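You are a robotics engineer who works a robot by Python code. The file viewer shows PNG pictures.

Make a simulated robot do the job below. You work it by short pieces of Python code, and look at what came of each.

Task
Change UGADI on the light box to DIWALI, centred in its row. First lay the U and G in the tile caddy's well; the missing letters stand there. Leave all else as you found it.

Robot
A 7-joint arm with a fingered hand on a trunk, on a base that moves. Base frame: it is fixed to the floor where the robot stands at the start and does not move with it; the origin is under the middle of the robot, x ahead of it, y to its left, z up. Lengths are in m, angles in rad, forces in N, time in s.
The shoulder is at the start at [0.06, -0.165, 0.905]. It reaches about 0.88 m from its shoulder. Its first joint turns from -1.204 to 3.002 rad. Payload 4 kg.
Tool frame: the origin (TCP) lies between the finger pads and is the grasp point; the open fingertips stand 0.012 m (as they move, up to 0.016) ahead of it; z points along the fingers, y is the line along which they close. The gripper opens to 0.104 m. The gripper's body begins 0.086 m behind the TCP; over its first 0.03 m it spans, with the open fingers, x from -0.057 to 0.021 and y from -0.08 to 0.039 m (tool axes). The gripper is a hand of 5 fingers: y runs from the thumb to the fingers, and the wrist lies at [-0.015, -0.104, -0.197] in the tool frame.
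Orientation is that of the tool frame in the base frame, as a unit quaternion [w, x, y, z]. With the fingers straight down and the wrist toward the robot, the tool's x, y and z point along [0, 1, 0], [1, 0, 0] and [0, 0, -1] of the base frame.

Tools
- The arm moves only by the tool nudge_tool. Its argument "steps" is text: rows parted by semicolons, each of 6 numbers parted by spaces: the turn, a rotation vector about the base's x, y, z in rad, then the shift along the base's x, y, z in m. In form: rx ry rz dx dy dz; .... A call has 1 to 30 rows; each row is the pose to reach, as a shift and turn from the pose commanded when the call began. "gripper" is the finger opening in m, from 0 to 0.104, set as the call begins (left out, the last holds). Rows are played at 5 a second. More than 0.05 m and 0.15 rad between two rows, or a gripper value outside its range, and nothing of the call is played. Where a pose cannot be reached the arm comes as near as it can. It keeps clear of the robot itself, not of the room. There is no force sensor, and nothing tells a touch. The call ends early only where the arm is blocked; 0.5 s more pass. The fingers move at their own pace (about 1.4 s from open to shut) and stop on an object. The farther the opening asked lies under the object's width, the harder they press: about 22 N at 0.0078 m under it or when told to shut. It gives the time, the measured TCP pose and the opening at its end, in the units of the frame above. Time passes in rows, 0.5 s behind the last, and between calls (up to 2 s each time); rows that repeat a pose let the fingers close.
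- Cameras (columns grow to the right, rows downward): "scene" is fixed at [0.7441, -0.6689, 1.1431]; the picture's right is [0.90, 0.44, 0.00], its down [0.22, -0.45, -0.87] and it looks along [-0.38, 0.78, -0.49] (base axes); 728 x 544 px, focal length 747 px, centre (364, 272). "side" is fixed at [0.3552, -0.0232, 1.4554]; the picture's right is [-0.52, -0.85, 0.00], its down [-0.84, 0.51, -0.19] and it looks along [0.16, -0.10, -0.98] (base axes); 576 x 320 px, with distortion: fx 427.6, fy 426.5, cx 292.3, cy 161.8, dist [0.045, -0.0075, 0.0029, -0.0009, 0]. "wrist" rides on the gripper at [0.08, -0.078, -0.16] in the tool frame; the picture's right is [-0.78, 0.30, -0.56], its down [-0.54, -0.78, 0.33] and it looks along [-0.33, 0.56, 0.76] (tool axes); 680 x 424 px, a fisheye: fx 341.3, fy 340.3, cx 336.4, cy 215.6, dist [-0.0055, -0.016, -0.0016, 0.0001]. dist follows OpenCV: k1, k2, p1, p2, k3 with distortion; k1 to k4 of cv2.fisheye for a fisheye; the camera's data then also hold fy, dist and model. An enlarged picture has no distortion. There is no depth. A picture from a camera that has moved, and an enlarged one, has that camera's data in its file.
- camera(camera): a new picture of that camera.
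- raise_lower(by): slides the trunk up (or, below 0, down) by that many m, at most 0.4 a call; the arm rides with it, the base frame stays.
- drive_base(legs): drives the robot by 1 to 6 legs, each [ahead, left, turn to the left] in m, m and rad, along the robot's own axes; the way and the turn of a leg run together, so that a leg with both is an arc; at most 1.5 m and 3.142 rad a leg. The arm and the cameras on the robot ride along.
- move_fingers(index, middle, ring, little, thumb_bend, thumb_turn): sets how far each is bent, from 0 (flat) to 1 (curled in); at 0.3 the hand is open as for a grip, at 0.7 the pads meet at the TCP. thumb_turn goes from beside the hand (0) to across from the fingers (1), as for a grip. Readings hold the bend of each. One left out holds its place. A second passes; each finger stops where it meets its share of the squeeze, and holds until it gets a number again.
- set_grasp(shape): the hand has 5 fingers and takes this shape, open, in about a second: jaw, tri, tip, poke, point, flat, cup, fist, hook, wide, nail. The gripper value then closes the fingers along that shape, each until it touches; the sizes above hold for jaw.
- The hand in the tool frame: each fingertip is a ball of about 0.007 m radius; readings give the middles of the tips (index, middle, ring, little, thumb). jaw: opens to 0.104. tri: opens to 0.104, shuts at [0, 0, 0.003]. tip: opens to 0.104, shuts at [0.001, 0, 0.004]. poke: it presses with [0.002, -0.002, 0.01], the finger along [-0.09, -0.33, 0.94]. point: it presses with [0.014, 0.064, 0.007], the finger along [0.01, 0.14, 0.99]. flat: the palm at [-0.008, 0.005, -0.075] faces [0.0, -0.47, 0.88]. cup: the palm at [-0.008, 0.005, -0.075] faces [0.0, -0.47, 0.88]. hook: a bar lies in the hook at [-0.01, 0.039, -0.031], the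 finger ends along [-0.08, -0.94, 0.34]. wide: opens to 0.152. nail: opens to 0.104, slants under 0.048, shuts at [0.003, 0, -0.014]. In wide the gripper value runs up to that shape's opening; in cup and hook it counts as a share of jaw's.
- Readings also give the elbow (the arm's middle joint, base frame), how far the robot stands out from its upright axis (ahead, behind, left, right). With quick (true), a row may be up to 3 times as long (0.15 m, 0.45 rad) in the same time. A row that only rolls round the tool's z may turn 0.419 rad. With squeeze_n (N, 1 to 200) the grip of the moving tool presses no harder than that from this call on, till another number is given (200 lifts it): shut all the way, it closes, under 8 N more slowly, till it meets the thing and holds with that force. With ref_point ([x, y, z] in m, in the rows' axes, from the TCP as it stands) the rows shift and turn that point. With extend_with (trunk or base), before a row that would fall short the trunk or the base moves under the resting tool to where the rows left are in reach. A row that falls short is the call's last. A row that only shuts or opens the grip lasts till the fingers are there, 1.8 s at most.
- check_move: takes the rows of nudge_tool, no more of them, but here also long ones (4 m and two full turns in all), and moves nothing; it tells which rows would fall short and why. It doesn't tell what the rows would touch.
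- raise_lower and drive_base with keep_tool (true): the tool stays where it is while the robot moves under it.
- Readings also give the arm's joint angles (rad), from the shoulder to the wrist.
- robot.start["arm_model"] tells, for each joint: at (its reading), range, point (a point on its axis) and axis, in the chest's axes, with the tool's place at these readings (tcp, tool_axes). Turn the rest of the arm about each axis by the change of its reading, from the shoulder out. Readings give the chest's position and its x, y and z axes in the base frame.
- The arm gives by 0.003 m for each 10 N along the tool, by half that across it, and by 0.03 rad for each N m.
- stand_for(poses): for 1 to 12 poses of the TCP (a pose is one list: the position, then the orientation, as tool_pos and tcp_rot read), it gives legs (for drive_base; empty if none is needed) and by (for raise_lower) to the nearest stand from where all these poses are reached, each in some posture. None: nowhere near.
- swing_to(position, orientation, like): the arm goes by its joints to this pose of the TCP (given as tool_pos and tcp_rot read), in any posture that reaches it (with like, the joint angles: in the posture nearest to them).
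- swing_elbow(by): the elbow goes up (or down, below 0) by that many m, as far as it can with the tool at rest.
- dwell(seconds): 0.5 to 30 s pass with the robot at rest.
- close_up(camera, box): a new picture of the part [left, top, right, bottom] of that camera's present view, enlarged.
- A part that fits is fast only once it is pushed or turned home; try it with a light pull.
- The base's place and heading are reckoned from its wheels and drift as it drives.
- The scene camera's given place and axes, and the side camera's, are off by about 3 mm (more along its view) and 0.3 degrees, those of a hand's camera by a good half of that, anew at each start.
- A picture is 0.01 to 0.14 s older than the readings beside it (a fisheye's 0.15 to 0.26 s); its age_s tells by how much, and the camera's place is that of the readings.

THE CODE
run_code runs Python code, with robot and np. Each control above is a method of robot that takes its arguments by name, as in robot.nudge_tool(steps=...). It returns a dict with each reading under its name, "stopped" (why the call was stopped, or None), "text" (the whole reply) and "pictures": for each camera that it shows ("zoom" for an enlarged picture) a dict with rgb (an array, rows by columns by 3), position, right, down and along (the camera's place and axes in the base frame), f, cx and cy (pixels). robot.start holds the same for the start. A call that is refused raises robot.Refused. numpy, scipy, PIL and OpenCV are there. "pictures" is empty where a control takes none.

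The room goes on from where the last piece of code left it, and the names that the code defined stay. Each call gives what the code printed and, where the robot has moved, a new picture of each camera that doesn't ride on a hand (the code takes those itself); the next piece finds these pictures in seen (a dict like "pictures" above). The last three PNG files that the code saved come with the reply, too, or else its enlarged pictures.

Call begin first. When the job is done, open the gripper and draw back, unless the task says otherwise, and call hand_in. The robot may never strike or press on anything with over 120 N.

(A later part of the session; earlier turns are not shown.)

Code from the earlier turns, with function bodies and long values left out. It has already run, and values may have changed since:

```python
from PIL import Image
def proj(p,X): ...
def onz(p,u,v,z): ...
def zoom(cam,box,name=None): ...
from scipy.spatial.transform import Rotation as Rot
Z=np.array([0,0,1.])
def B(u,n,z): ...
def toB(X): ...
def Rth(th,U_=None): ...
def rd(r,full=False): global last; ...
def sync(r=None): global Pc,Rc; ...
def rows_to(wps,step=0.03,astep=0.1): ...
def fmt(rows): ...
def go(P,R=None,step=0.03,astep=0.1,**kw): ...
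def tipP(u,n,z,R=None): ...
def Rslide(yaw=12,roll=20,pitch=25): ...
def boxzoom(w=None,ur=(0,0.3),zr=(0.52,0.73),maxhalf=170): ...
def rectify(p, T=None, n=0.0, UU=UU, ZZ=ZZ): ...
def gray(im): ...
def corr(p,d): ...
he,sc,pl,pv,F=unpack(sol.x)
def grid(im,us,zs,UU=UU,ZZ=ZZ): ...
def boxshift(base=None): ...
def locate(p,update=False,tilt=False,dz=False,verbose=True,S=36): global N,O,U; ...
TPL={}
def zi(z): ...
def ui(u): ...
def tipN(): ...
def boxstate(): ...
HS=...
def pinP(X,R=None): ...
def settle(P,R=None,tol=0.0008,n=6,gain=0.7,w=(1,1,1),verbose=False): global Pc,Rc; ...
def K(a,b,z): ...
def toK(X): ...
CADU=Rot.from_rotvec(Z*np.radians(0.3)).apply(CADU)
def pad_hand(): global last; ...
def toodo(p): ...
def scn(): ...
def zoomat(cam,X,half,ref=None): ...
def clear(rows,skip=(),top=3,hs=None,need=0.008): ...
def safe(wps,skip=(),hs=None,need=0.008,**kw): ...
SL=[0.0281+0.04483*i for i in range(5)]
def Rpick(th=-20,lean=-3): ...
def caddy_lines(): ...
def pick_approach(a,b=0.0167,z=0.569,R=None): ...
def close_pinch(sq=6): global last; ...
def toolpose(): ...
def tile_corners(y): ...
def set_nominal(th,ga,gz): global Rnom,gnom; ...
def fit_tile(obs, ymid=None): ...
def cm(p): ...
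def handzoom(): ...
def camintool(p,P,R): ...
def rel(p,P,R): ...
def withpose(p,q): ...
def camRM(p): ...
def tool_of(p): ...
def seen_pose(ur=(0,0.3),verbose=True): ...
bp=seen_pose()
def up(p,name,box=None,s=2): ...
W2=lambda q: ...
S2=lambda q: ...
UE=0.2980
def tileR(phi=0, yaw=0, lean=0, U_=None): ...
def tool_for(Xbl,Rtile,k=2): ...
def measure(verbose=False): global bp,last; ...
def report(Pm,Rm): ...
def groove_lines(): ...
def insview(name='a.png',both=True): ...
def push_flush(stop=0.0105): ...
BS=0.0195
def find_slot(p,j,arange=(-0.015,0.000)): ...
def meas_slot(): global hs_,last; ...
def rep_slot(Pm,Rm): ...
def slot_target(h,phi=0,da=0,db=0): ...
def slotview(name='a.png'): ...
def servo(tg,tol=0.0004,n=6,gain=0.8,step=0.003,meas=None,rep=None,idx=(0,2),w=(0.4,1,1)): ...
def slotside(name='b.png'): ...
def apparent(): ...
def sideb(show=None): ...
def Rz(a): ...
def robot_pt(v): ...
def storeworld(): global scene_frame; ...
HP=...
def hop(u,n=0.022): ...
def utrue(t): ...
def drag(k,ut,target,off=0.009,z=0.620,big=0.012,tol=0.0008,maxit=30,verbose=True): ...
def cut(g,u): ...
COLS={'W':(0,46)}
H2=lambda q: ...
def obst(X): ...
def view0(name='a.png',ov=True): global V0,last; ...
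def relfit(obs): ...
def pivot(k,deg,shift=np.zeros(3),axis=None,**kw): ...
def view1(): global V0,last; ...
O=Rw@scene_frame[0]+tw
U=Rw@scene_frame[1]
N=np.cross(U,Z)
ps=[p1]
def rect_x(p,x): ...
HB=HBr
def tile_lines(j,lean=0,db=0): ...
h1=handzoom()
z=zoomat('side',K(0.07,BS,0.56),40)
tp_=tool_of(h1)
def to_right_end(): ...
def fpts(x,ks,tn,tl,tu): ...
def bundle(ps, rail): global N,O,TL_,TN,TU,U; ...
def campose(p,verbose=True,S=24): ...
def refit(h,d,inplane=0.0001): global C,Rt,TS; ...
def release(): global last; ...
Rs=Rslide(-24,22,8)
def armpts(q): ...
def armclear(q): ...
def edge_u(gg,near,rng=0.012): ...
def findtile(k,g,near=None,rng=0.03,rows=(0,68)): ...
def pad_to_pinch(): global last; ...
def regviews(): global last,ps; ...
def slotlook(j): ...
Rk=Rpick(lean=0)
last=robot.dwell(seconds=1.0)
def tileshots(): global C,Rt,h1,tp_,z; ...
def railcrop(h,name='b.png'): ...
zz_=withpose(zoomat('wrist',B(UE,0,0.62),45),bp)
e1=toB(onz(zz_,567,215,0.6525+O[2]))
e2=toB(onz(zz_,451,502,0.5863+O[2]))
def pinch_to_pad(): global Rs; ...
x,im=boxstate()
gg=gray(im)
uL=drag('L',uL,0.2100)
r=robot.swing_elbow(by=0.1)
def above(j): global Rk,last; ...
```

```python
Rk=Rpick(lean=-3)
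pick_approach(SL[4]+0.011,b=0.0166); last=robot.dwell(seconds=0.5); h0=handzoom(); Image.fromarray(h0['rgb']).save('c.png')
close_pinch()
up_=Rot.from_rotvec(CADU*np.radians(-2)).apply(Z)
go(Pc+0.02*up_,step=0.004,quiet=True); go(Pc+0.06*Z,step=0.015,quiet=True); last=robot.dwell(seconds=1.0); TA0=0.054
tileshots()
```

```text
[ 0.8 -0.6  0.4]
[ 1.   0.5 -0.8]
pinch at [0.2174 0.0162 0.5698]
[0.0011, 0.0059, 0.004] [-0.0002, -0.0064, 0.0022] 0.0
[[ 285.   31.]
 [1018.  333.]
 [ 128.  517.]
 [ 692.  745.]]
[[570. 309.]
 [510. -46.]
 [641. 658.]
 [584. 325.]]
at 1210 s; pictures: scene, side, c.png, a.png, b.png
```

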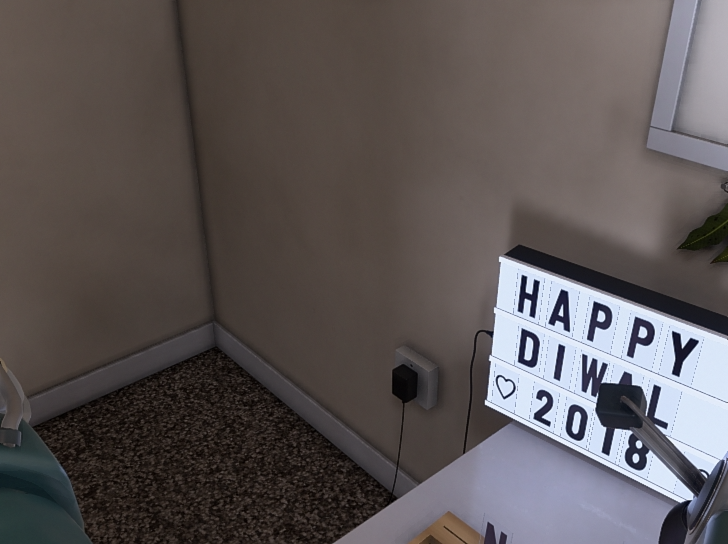

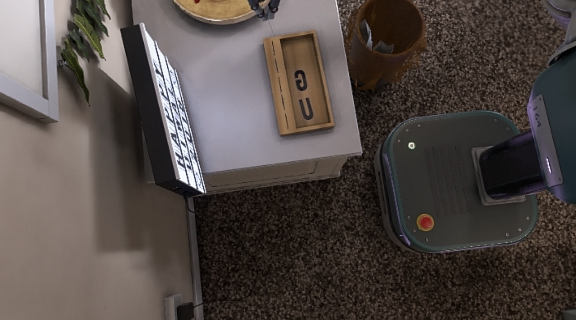

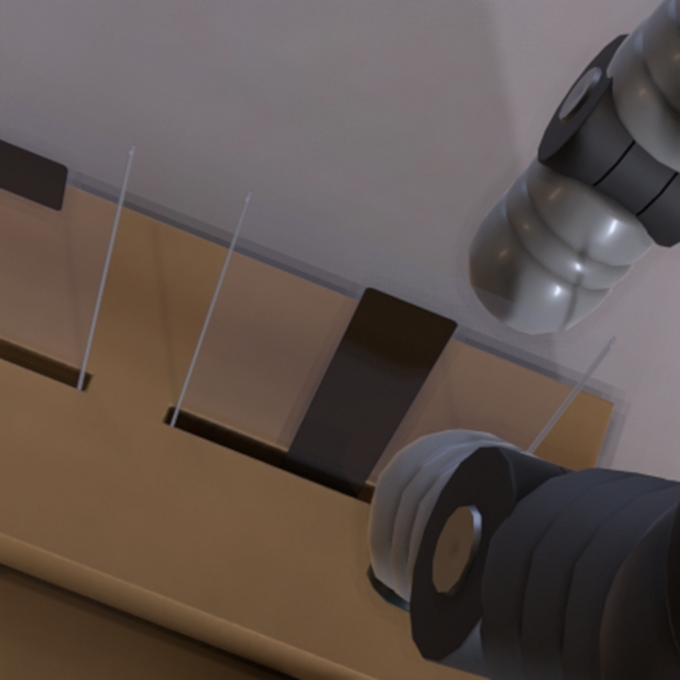

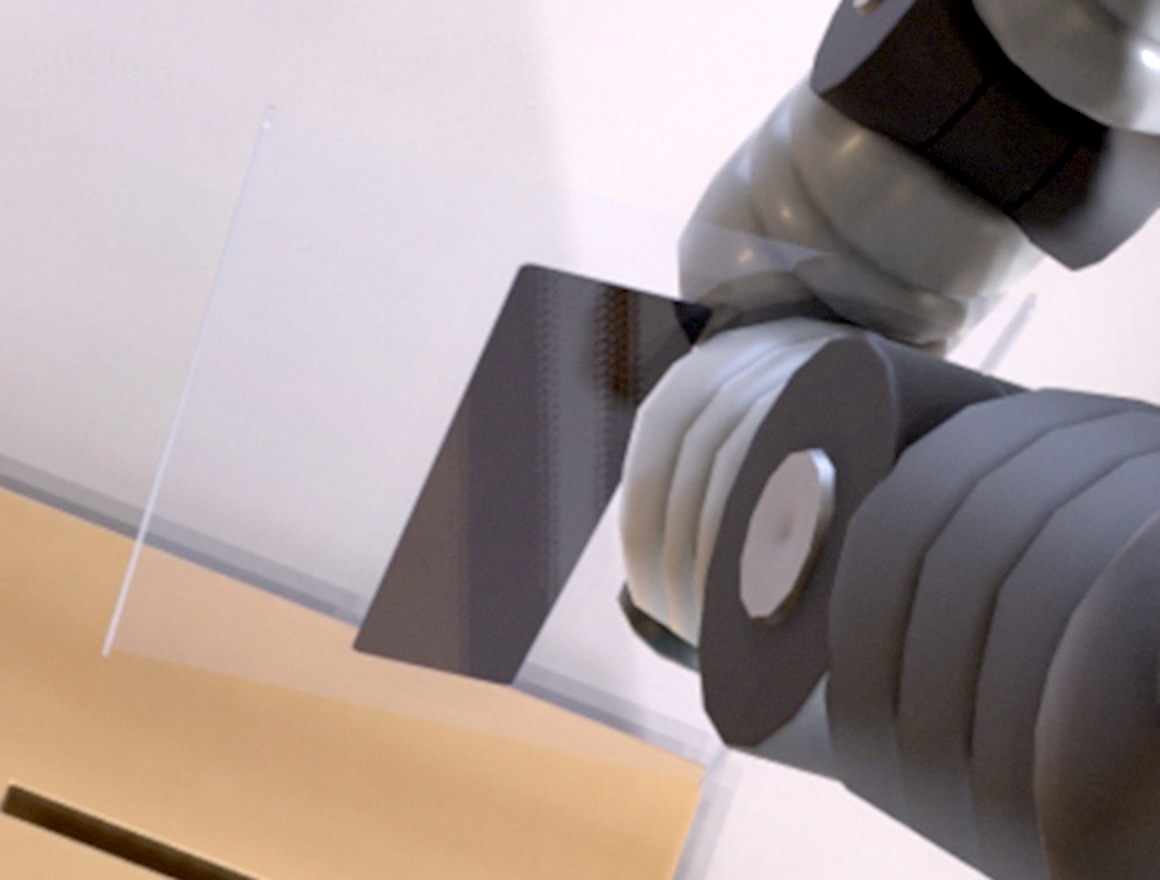

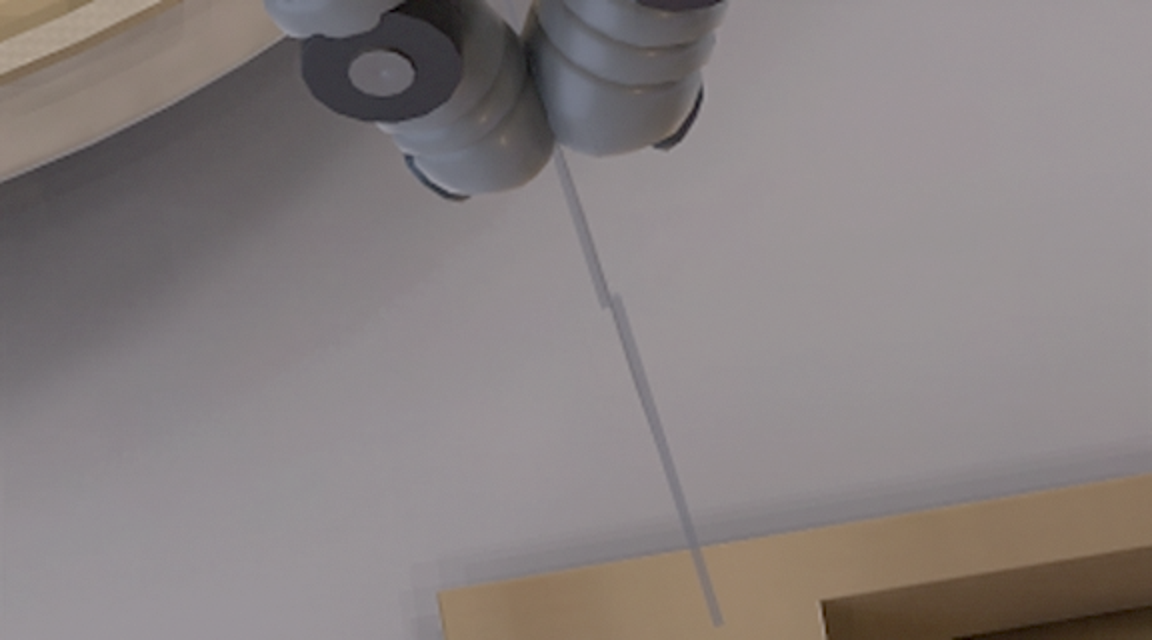

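```python
C,Rt=fit_tile([(h1,tp_,{0:W2((269,112)),1:W2((1029,302)),2:W2((107,650))},1.5),(z,tp_,{0:H2((616,296)),2:H2((719,625)),3:H2((606,306))},1.0)])
TS=[('tile',c,0.001) for c in C]
def to_right_end():
    tg=tool_for(B(UE+0.006,0.002,0.592),tileR(6))
    wps=[(Pc+0.03*Z,Rc),(tg[0]+0.025*U+0.07*N+0.02*Z,tg[1]),(tg[0]+0.014*U,tg[1])]
    txt=robot.check_move(steps=fmt(rows_to(wps+[tg],0.2,0.5)))['text']; assert txt.startswith('every'),txt
    safe(wps,hs=HS+TS,step=0.02,astep=0.06); print(last['joint angles'])
    Pm,Rm=measure(True); report(Pm,Rm)
to_right_end(); print(armclear(np.array(last['joint angles'])))
servo(tool_for(B(UE+0.008,0.0012,0.5915),tileR(6)),tol=0.0007); h=insview(); base=boxshift(); railcrop(h)
```

```text
res [-0.7  0.3  0.7 -0.1  0.1 -0.1 -0.   0.  -0.  -0.5 -0.   0.1  0.3  0.2
 -0.1  0.2 -1.1  0.3  0.3 -0.2  0.1  0.1]
rot about tile (right, back, up) deg [-3.28 -0.8   8.95] shift [ 0.58  0.32 -0.85] offs [-0.   0.  -0.   0.1 -0.8  0.2]
clearance: [(('wall', 'mMCP'), 0.014, 9), (('wall', 'iMCP'), 0.014, 9), (('wall', 'rMCP'), 0.017, 9)] of 10
t=1213.9 B=[0.3527 0.003  0.6446] err(mm u,n,z)=[ 0.3  0.3 -0.9] aerr=0.003 gap=0.0
[1.19, 0.735, -0.967, 0.635, 1.735, -0.956, -0.23]
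campose n=43 rms=2.54 [ 1.2 -0.9 -0.5  2.5  0.8 -0.6]
  TL [325.9   2.3 656. ] BL [319.    2.6 590.2] BR [352.9   2.6 586.6] pinch [351.9   2.6 640.6]
[(('wall', 'fore'), 0.105), (('statue', 'fore'), 0.112), (('box', 'fore'), 0.146)]

servo 3  TL [312.2   1.5 657.7] BL [305.5   1.5 591.8] BR [339.5   1.5 588.4] pinch [338.2   1.8 642.3]
[[451.0, 1477.0], [390.0, 350.0], [430.0, 1561.0], [435.0, 1651.0], [361.0, 442.0], [371.0, 599.0]]
[[960.0, 559.0], [2345.0, 901.0], [671.0, 1531.0], [1751.0, 1778.0]]
at 1219 s; pictures: scene, side, a.png, b.png
```

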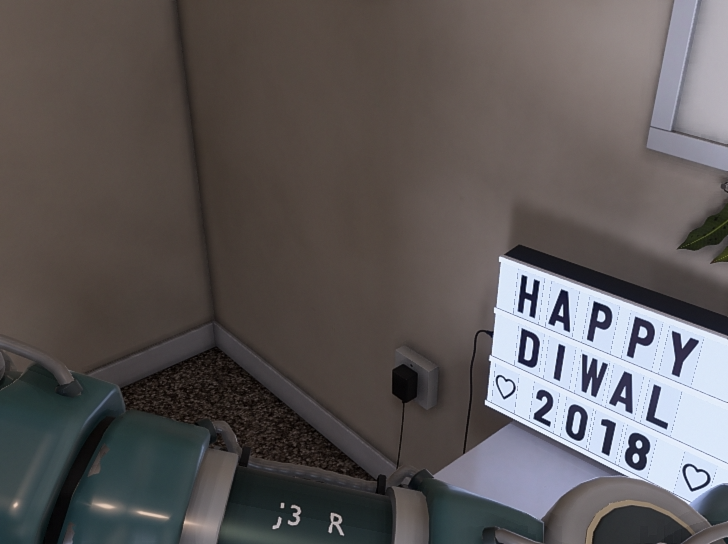

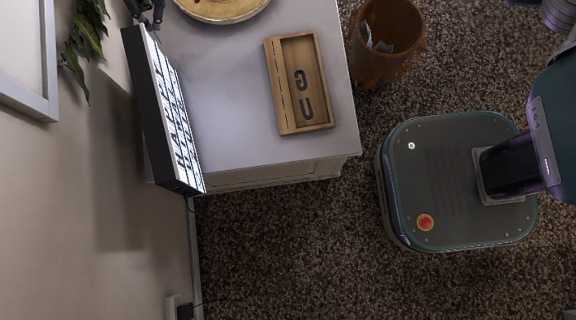

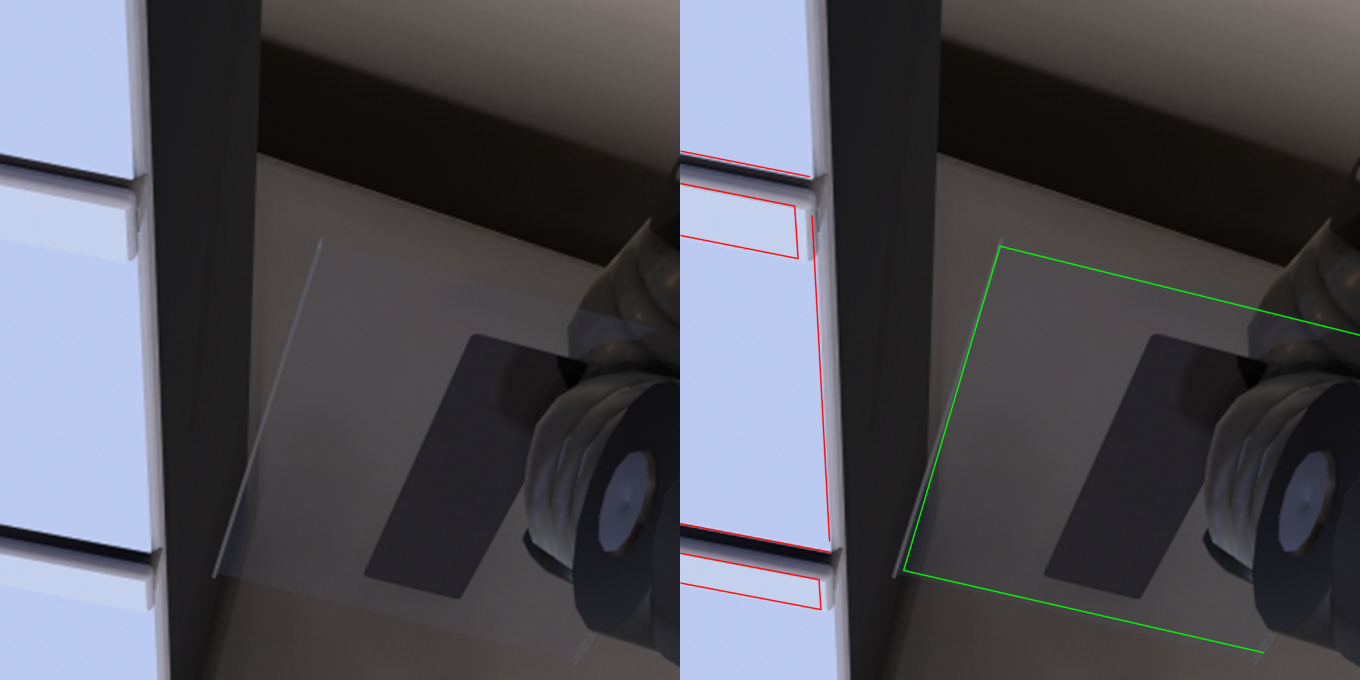

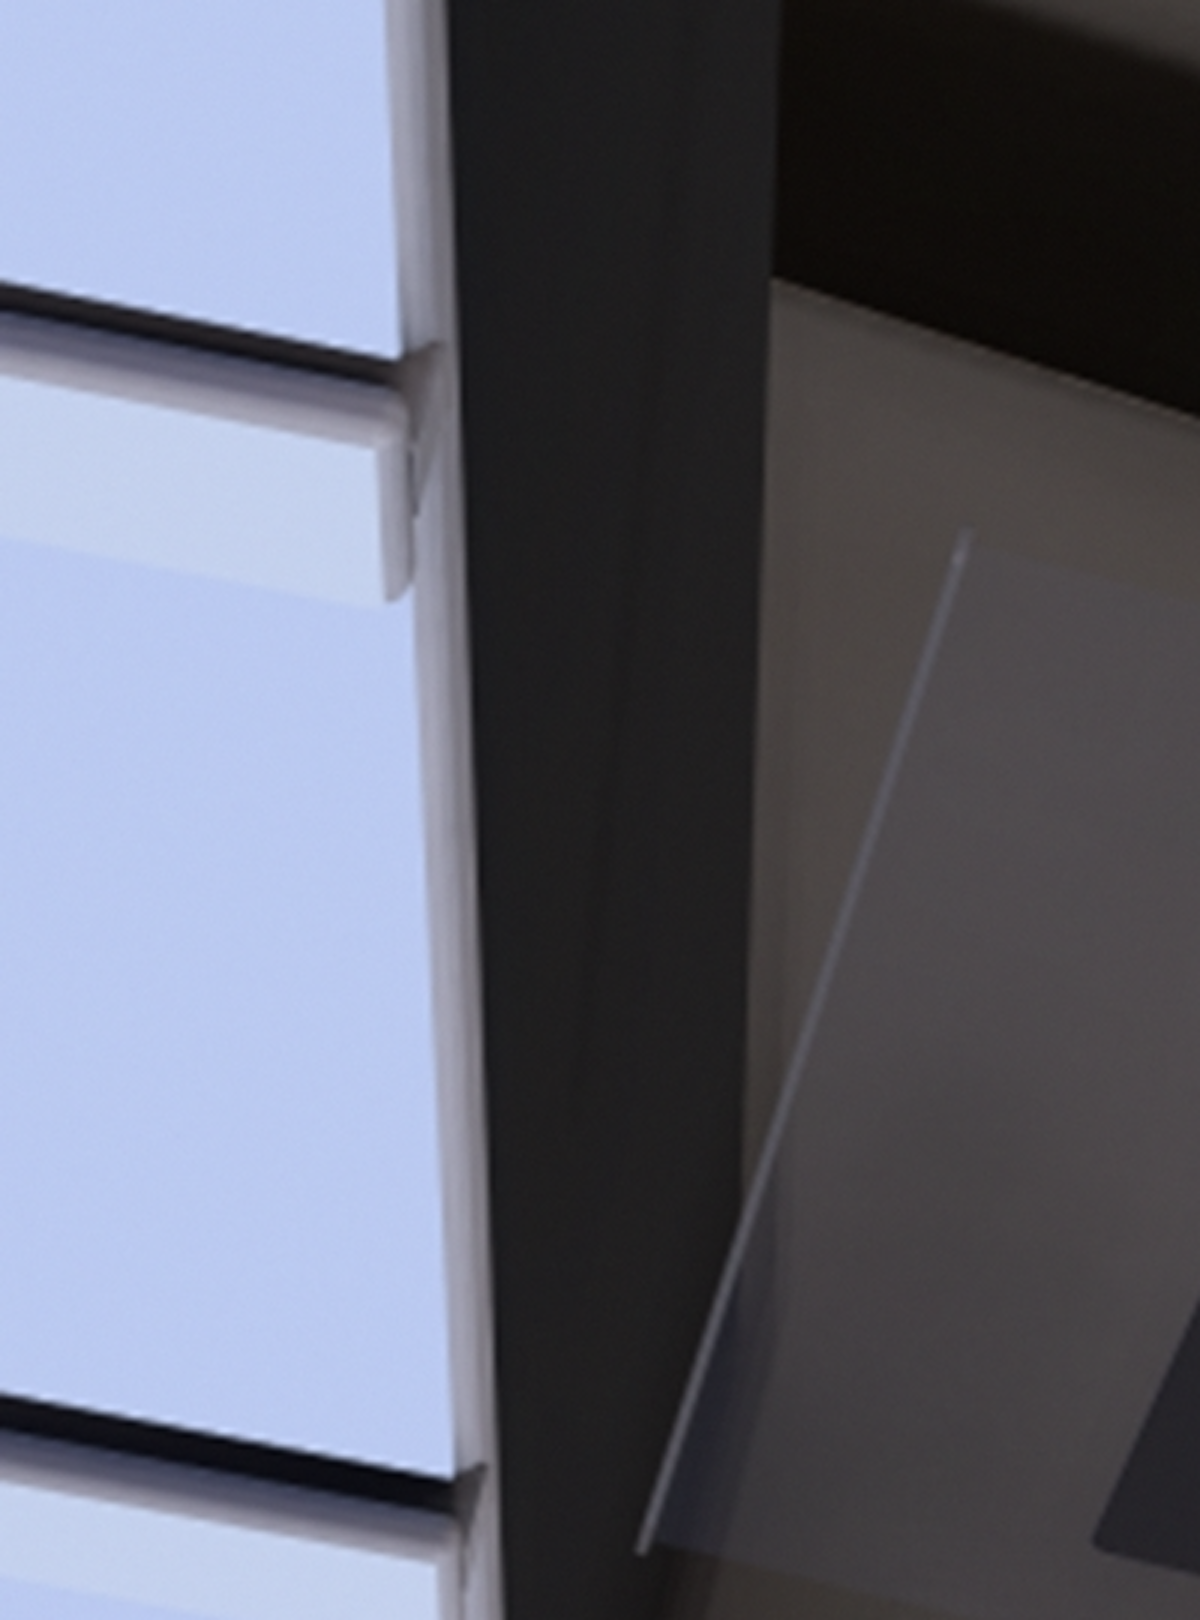

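```python
braw=corr(boxzoom(ur=(0.1,0.3)),he); hraw=withpose(h,braw)
q=np.array([(455,1480),(400,360),(437,1565),(442,1655),(375,449),(385,604)])/3+[0,60]
bundle(ps+[braw],{len(ps):(hraw,q)})
Pm,Rm=measure(True); h=insview()
refit(h,{0:(321.3,241.3),2:(215.3,573.3),3:(577,659)},inplane=0.0005)
servo(tool_for(B(UE+0.003,0.0012,0.5915),tileR(6)),n=3); h=insview('a.png')
```

```text
rms 0.6876728367339604 du,dn,yaw,dz [-0.7327  0.0855  0.0771  0.4349]
tn [0.6 0.3 0.2 0.2 0.7 0.2 0.5 0.4 0.2 0.2 0.2] 
tl [ 0.   0.  -0.5 -0.6 -0.1 -0.   0.   0.1  0.2 -0.3 -0.5] 
tu [ 0.8  0.6  0.4  0.  -0.3  0.  -0.3  0.   0.2  0.4  0.6]
[[ 0.1 -0.2  1.3 -0.5  0.3  0.5]
 [ 1.6  0.2 -0.2 -0.2 -0.5 -0.2]
 [-0.7 -0.6 -0.5  0.9 -0.1 -0.2]]
campose n=46 rms=1.08 [-0.5 -0.7 -0.5  0.9 -0.1 -0.3]
refit [-0.68  0.51 -0.29] [-0.12 -0.07  0.1 ] res [-0.  -0.   0.5  0.2 -0.4 -0.1]

servo 3  TL [307.3   0.5 657.8] BL [300.3   0.3 591.9] BR [334.2   0.4 588.3] pinch [333.3   0.7 642.2]
at 1223 s; pictures: scene, side, a.png
```

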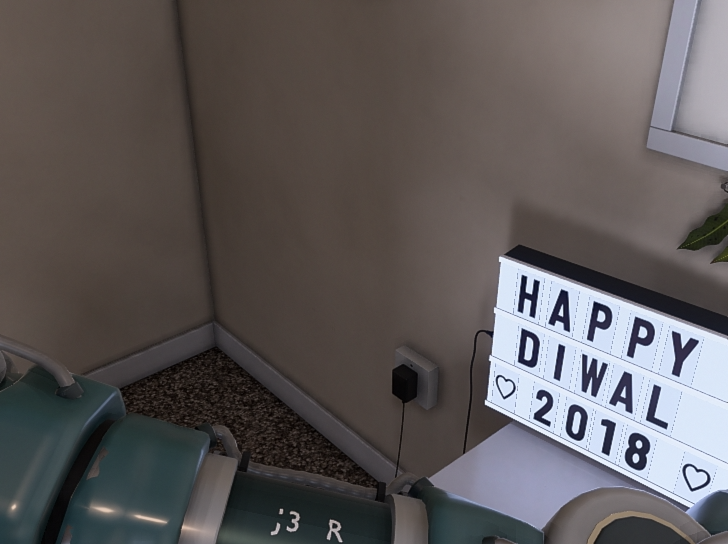

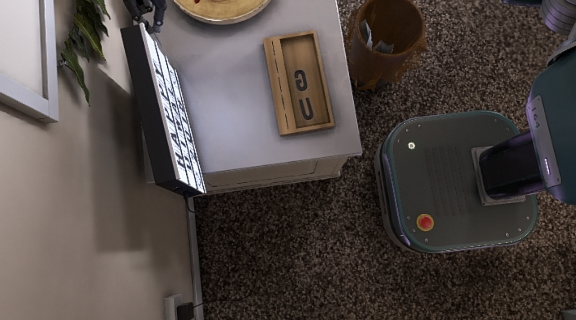

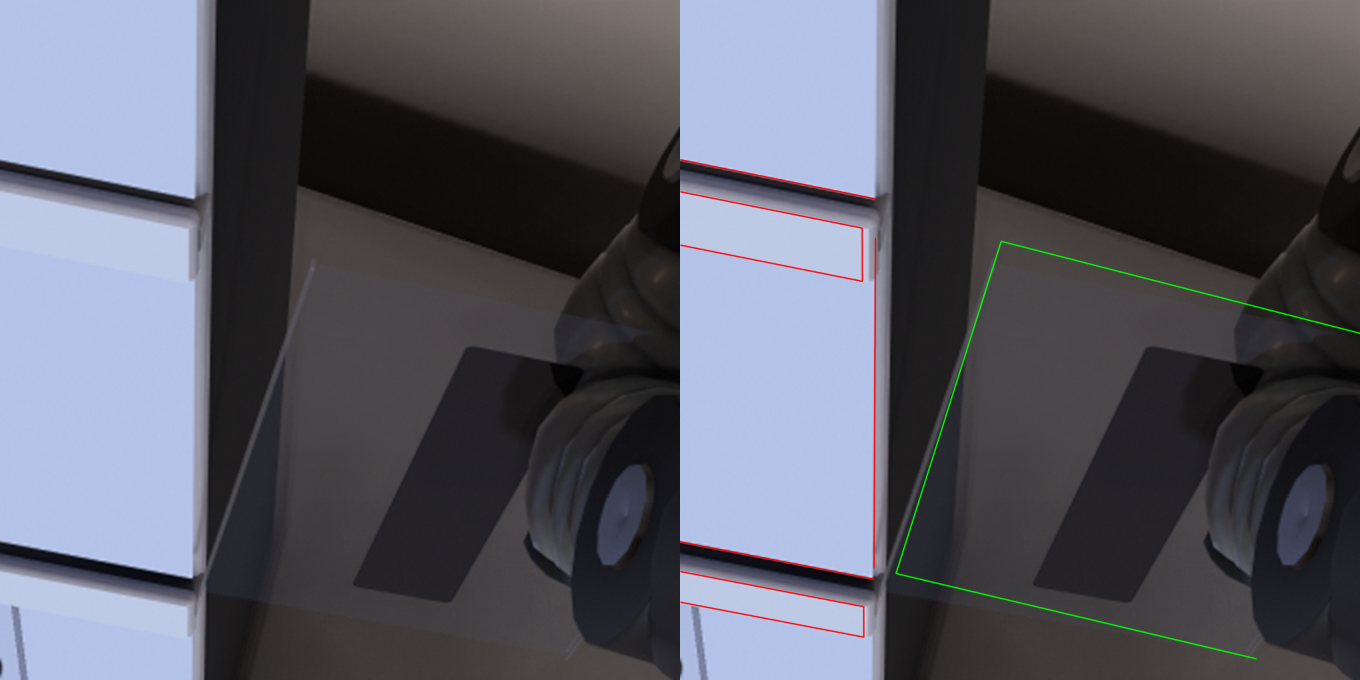

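```python
print(last['fingertips'][0],last['fingertips'][4],boxshift(base))
go(Pc+0.006*U,step=0.003,quiet=True); last=robot.dwell(seconds=2.0); Pm,Rm=measure(); print(last['fingertips'][0],last['fingertips'][4])
h1=withpose(zoom('wrist',HB),bp); up(h1,'a.png',(100,180,680,620)); tp_=tool_of(h1); print(np.round((proj(h1,Pm+C@Rm.T)-[100,180])*2))
z=zoomat('side',Pm+Rm@C.mean(0),20); Image.fromarray((255*(z['rgb']/255.)**0.5).astype(np.uint8)).resize((1152,640),Image.BICUBIC).save('b.png'); print(np.round(2*proj(z,Pm+C@Rm.T)))
```

```text
[0.0025, 0.0051, 0.0034] [-0.0006, -0.0065, 0.0015] [array([-0.,  0.], dtype=float32), array([0., 0.], dtype=float32)]
[0.0012, 0.0063, 0.0041] [-0.0001, -0.0051, 0.003]
[[ 269.  105.]
 [1031.  300.]
 [  95.  655.]
 [ 691.  796.]]
[[ 463.  258.]
 [ 378. -148.]
 [ 763.  760.]
 [ 680.  376.]]
at 1226 s; pictures: scene, side, a.png, b.png
```

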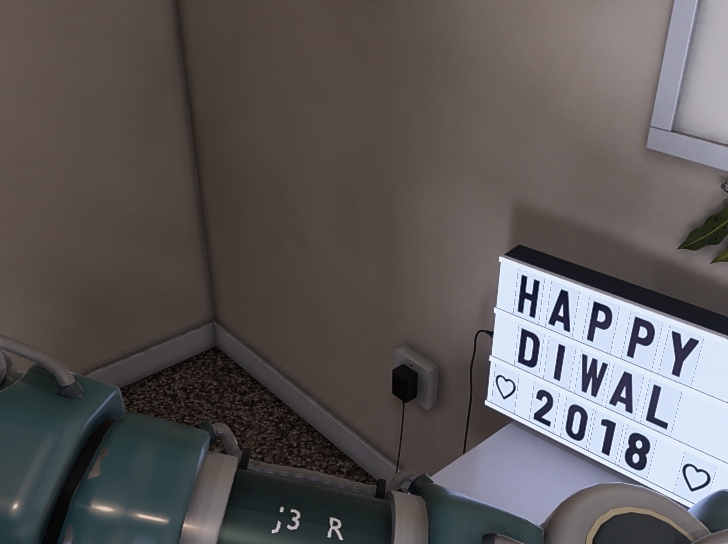

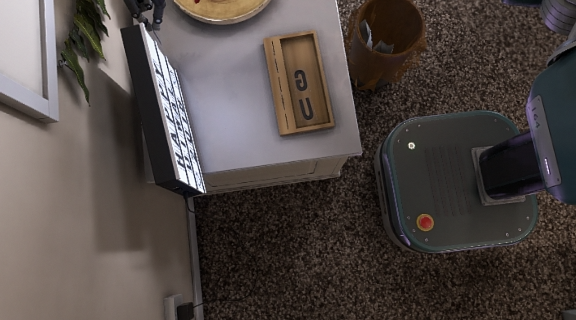

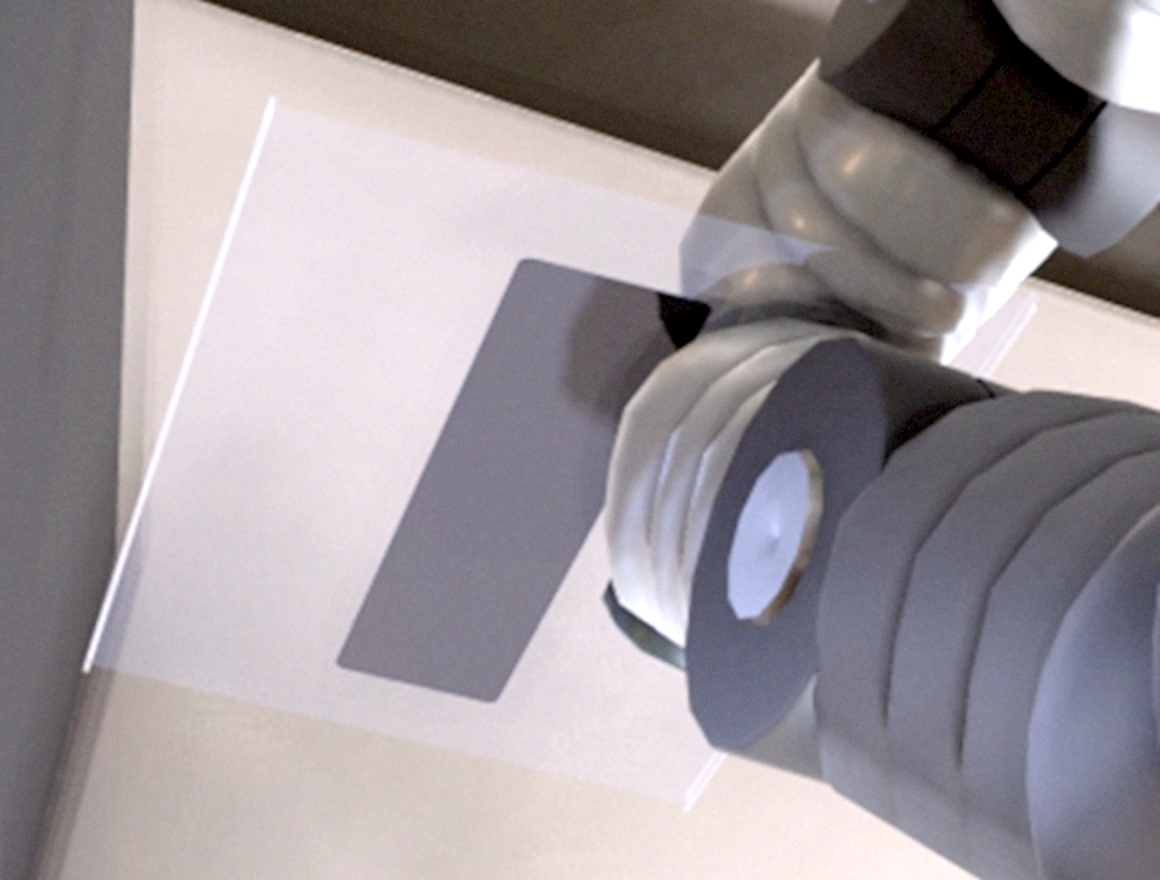

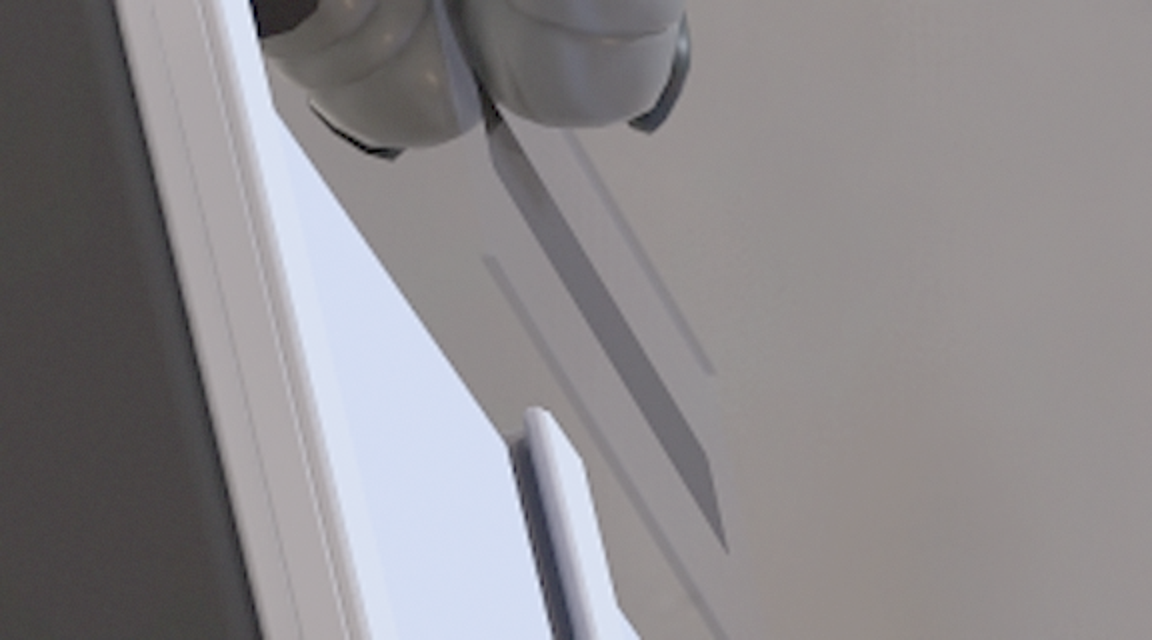

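```python
refit(h1,{0:W2((273,104)),1:W2((1030,300)),2:W2((88,666)),3:W2((689,804))},inplane=0.0005)
servo(tool_for(B(UE+0.004,0.0012,0.5918),tileR(6)),n=2,tol=0.0006)
servo(tool_for(B(UE-0.0035,0.001,0.5916),tileR(6)),n=2,tol=0.0005); h=insview('a.png'); print(boxshift(base),last['fingertips'][0],last['fingertips'][4])
```

```text
refit [-0.58  0.17  0.16] [ 0.04  0.01 -0.14] res [-0.7  0.2  0.8 -0.3  0.6 -0.3 -0.7  0.4]

servo 2  TL [309.4   0.9 657.5] BL [302.6   1.  591.7] BR [336.5   1.  588.2] pinch [335.5   1.1 642.2]

servo 2  TL [301.8   1.3 658.5] BL [294.8   1.5 592.7] BR [328.7   1.6 589.1] pinch [327.8   1.6 643.1]
[array([ 0., -0.], dtype=float32), array([0., 0.], dtype=float32)] [0.0012, 0.0063, 0.0041] [0.0003, -0.0046, 0.003]
at 1232 s; pictures: scene, side, a.png
```

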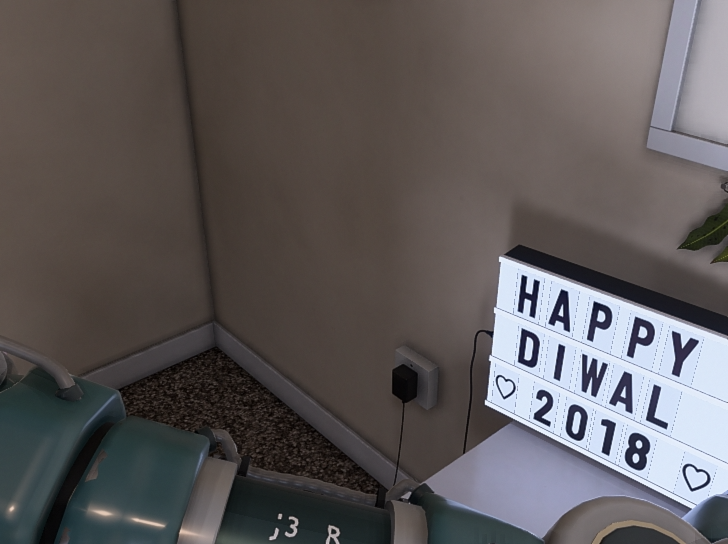

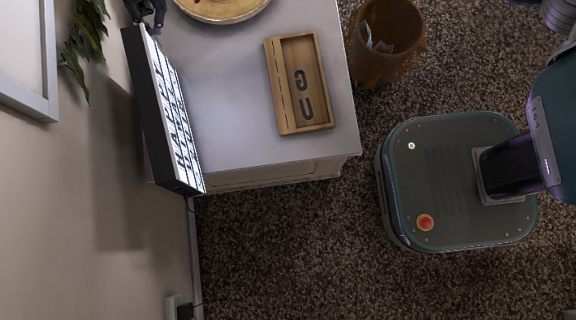

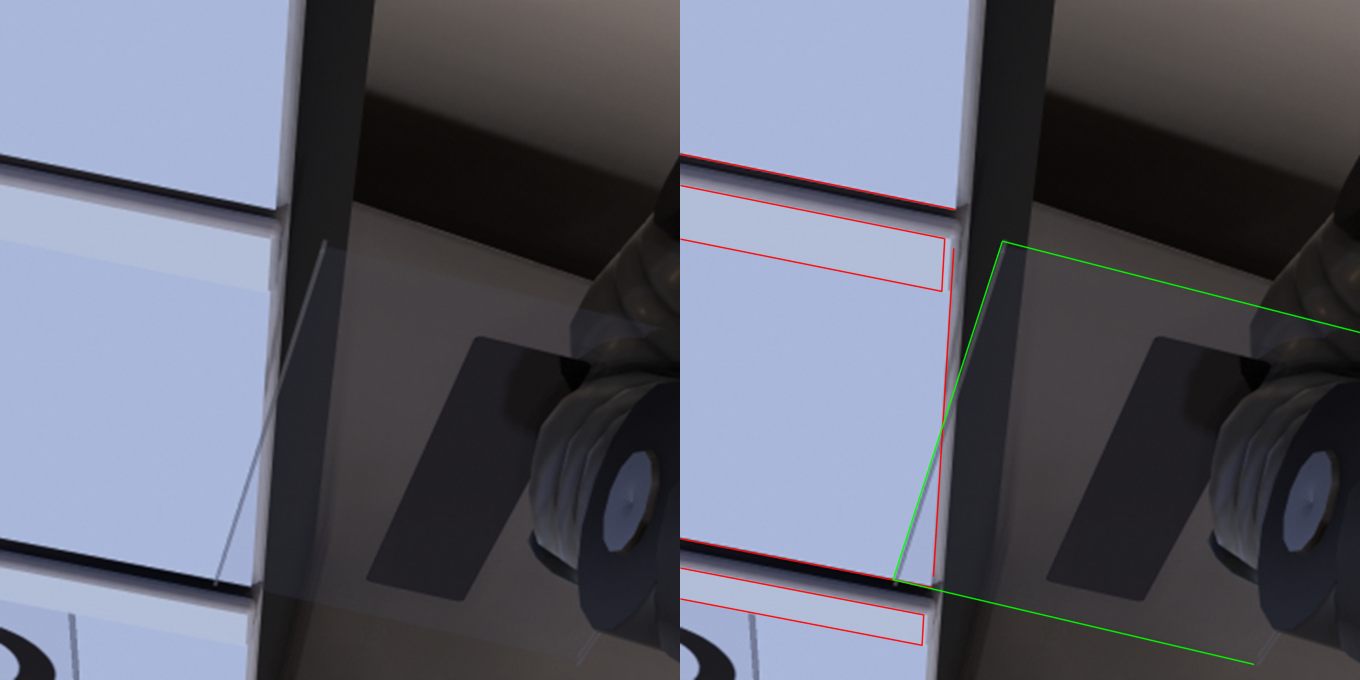

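```python
refit(h,{0:(324,247),2:(217,581),3:(580,660)},inplane=0.0003)
servo(tool_for(B(UE-0.0038,0.0,0.5905),tileR(6)),n=4); h=insview('a.png'); print(boxshift(base))
```

```text
refit [ 0.33 -0.2   0.85] [0.24 0.08 0.06] res [-0.2 -0.   0.4  0.  -0.5 -0. ]

servo 3  TL [301.7  -0.  656.3] BL [294.8  -0.2 590.5] BR [328.7  -0.1 586.9] pinch [327.5   0.3 640.8]
[array([-0., -0.], dtype=float32), array([0., 0.], dtype=float32)]
at 1236 s; pictures: scene, side, a.png
```

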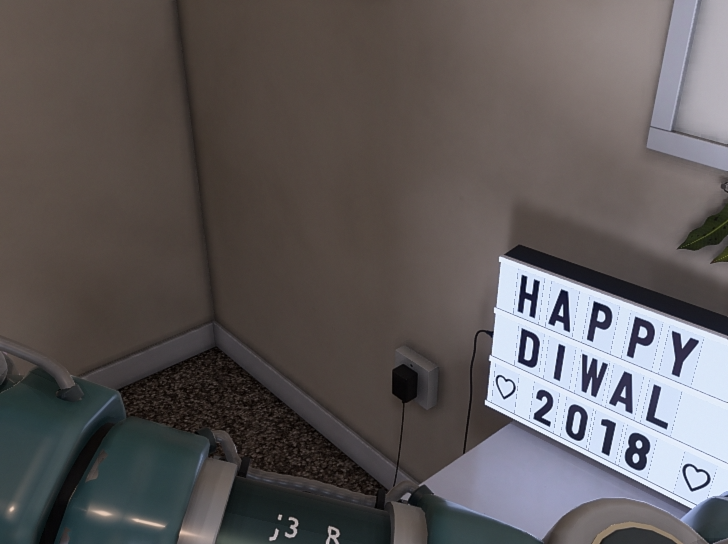

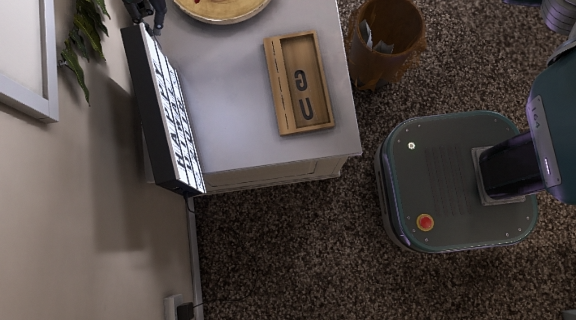

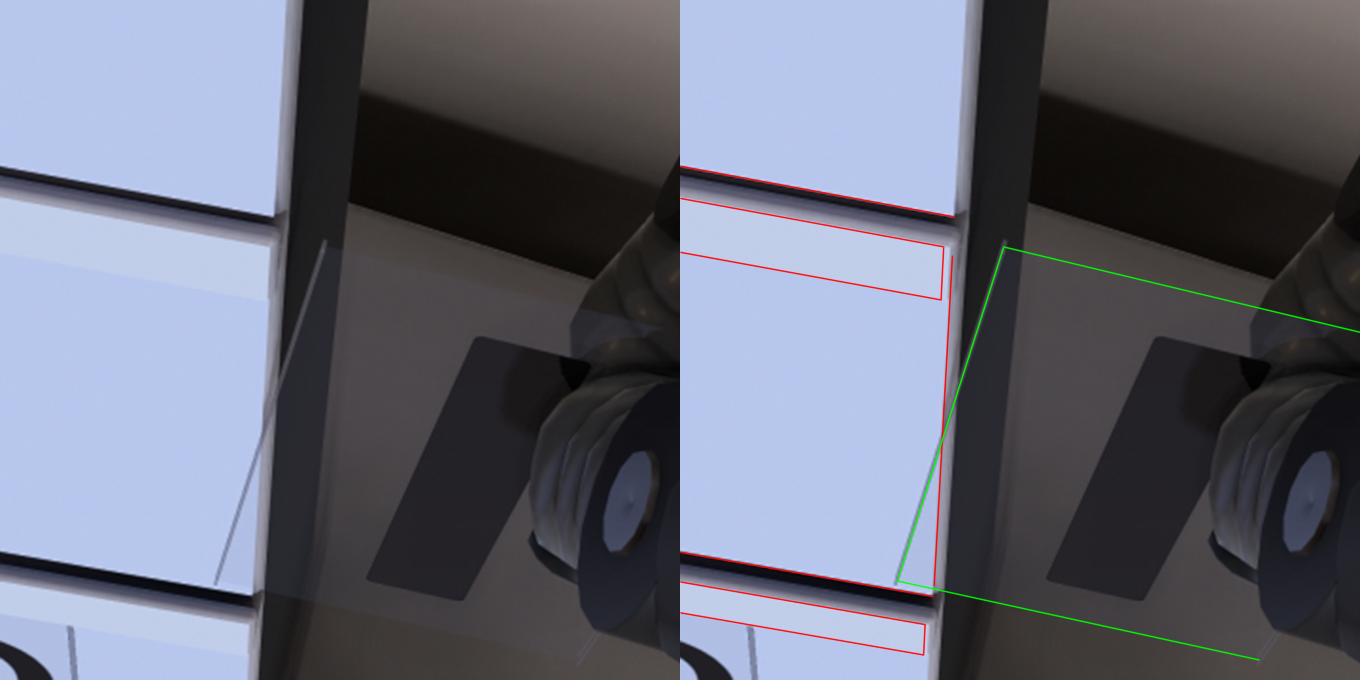

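```python
servo(tool_for(B(UE-0.004,0.0,0.5877),tileR(6)),n=2); h=insview('b.png')
servo(tool_for(B(UE-0.004,0.0002,0.5874),tileR(4.8)),n=4); h=insview('a.png'); print(boxshift(base))
```

```text
servo 2  TL [299.9  -0.6 653.3] BL [293.1  -0.4 587.5] BR [327.   -0.4 584. ] pinch [325.7  -0.4 637.9]

servo 2  TL [299.8   0.2 653.4] BL [294.1   0.2 587.4] BR [328.    0.4 584.5] pinch [325.9   0.7 638.4]
[array([-0.  ,  0.01], dtype=float32), array([-0., -0.], dtype=float32)]
at 1241 s; pictures: scene, side, b.png, a.png
```

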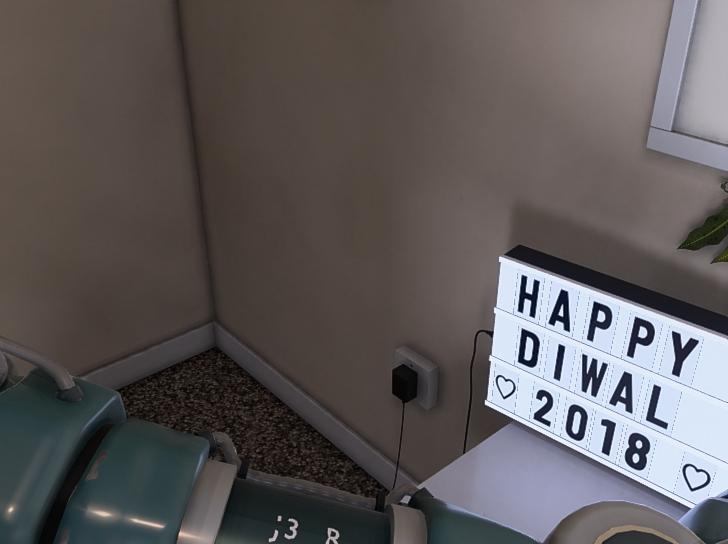

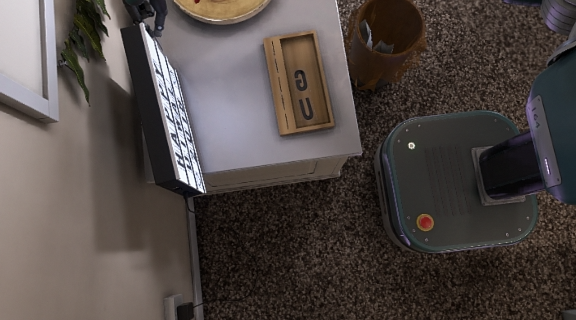

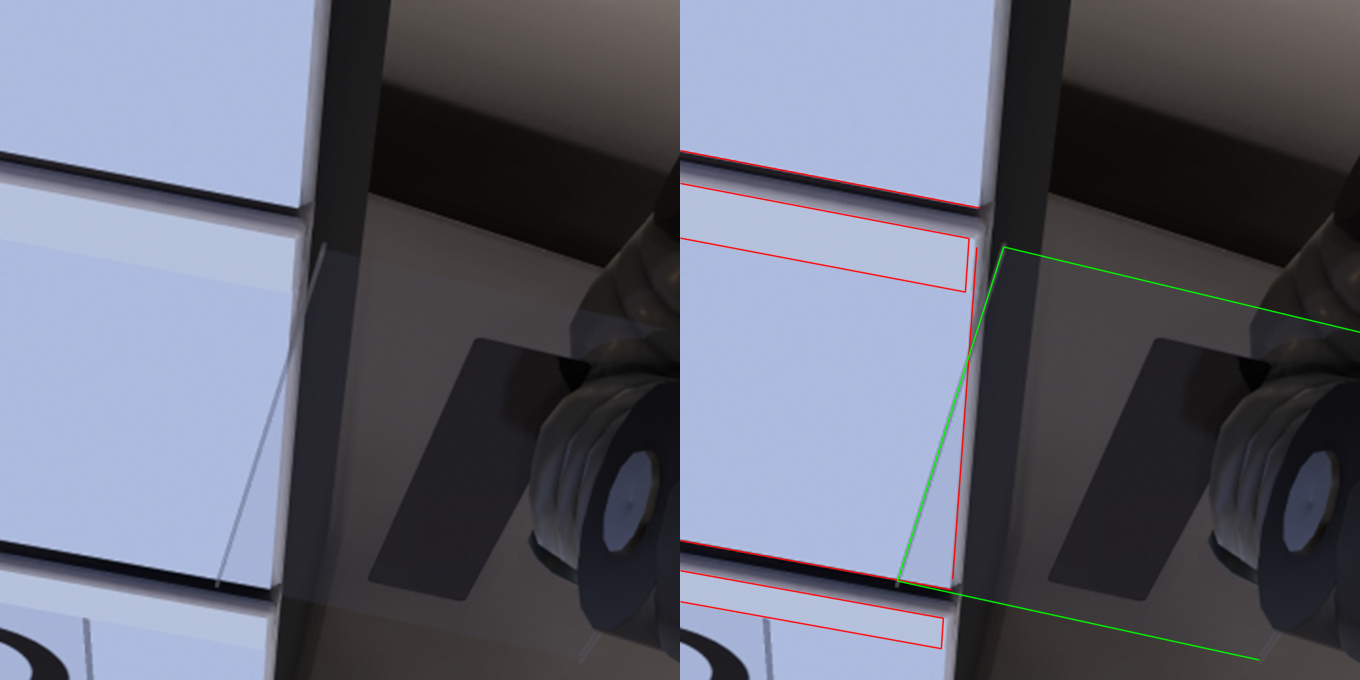

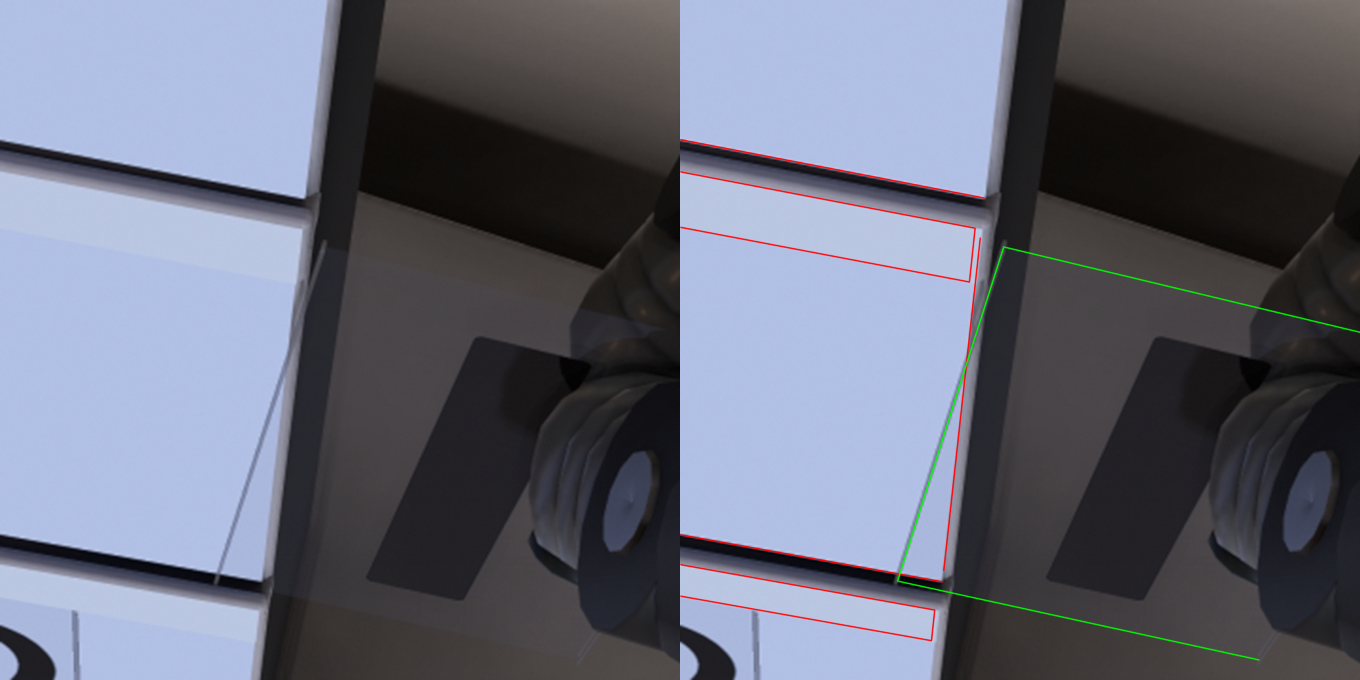

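```python
servo(tool_for(B(UE-0.0062,0.0001,0.5872),tileR(1.5)),n=1,tol=0.0005); h=insview('a.png'); print(boxshift(base))
```

```text
servo 1  TL [294.6   0.5 653.4] BL [292.9   0.4 587.2] BR [327.    0.3 586.3] pinch [321.5   0.7 640. ]
[array([-0.,  0.], dtype=float32), array([ 0., -0.], dtype=float32)]
at 1243 s; pictures: scene, side, a.png
```

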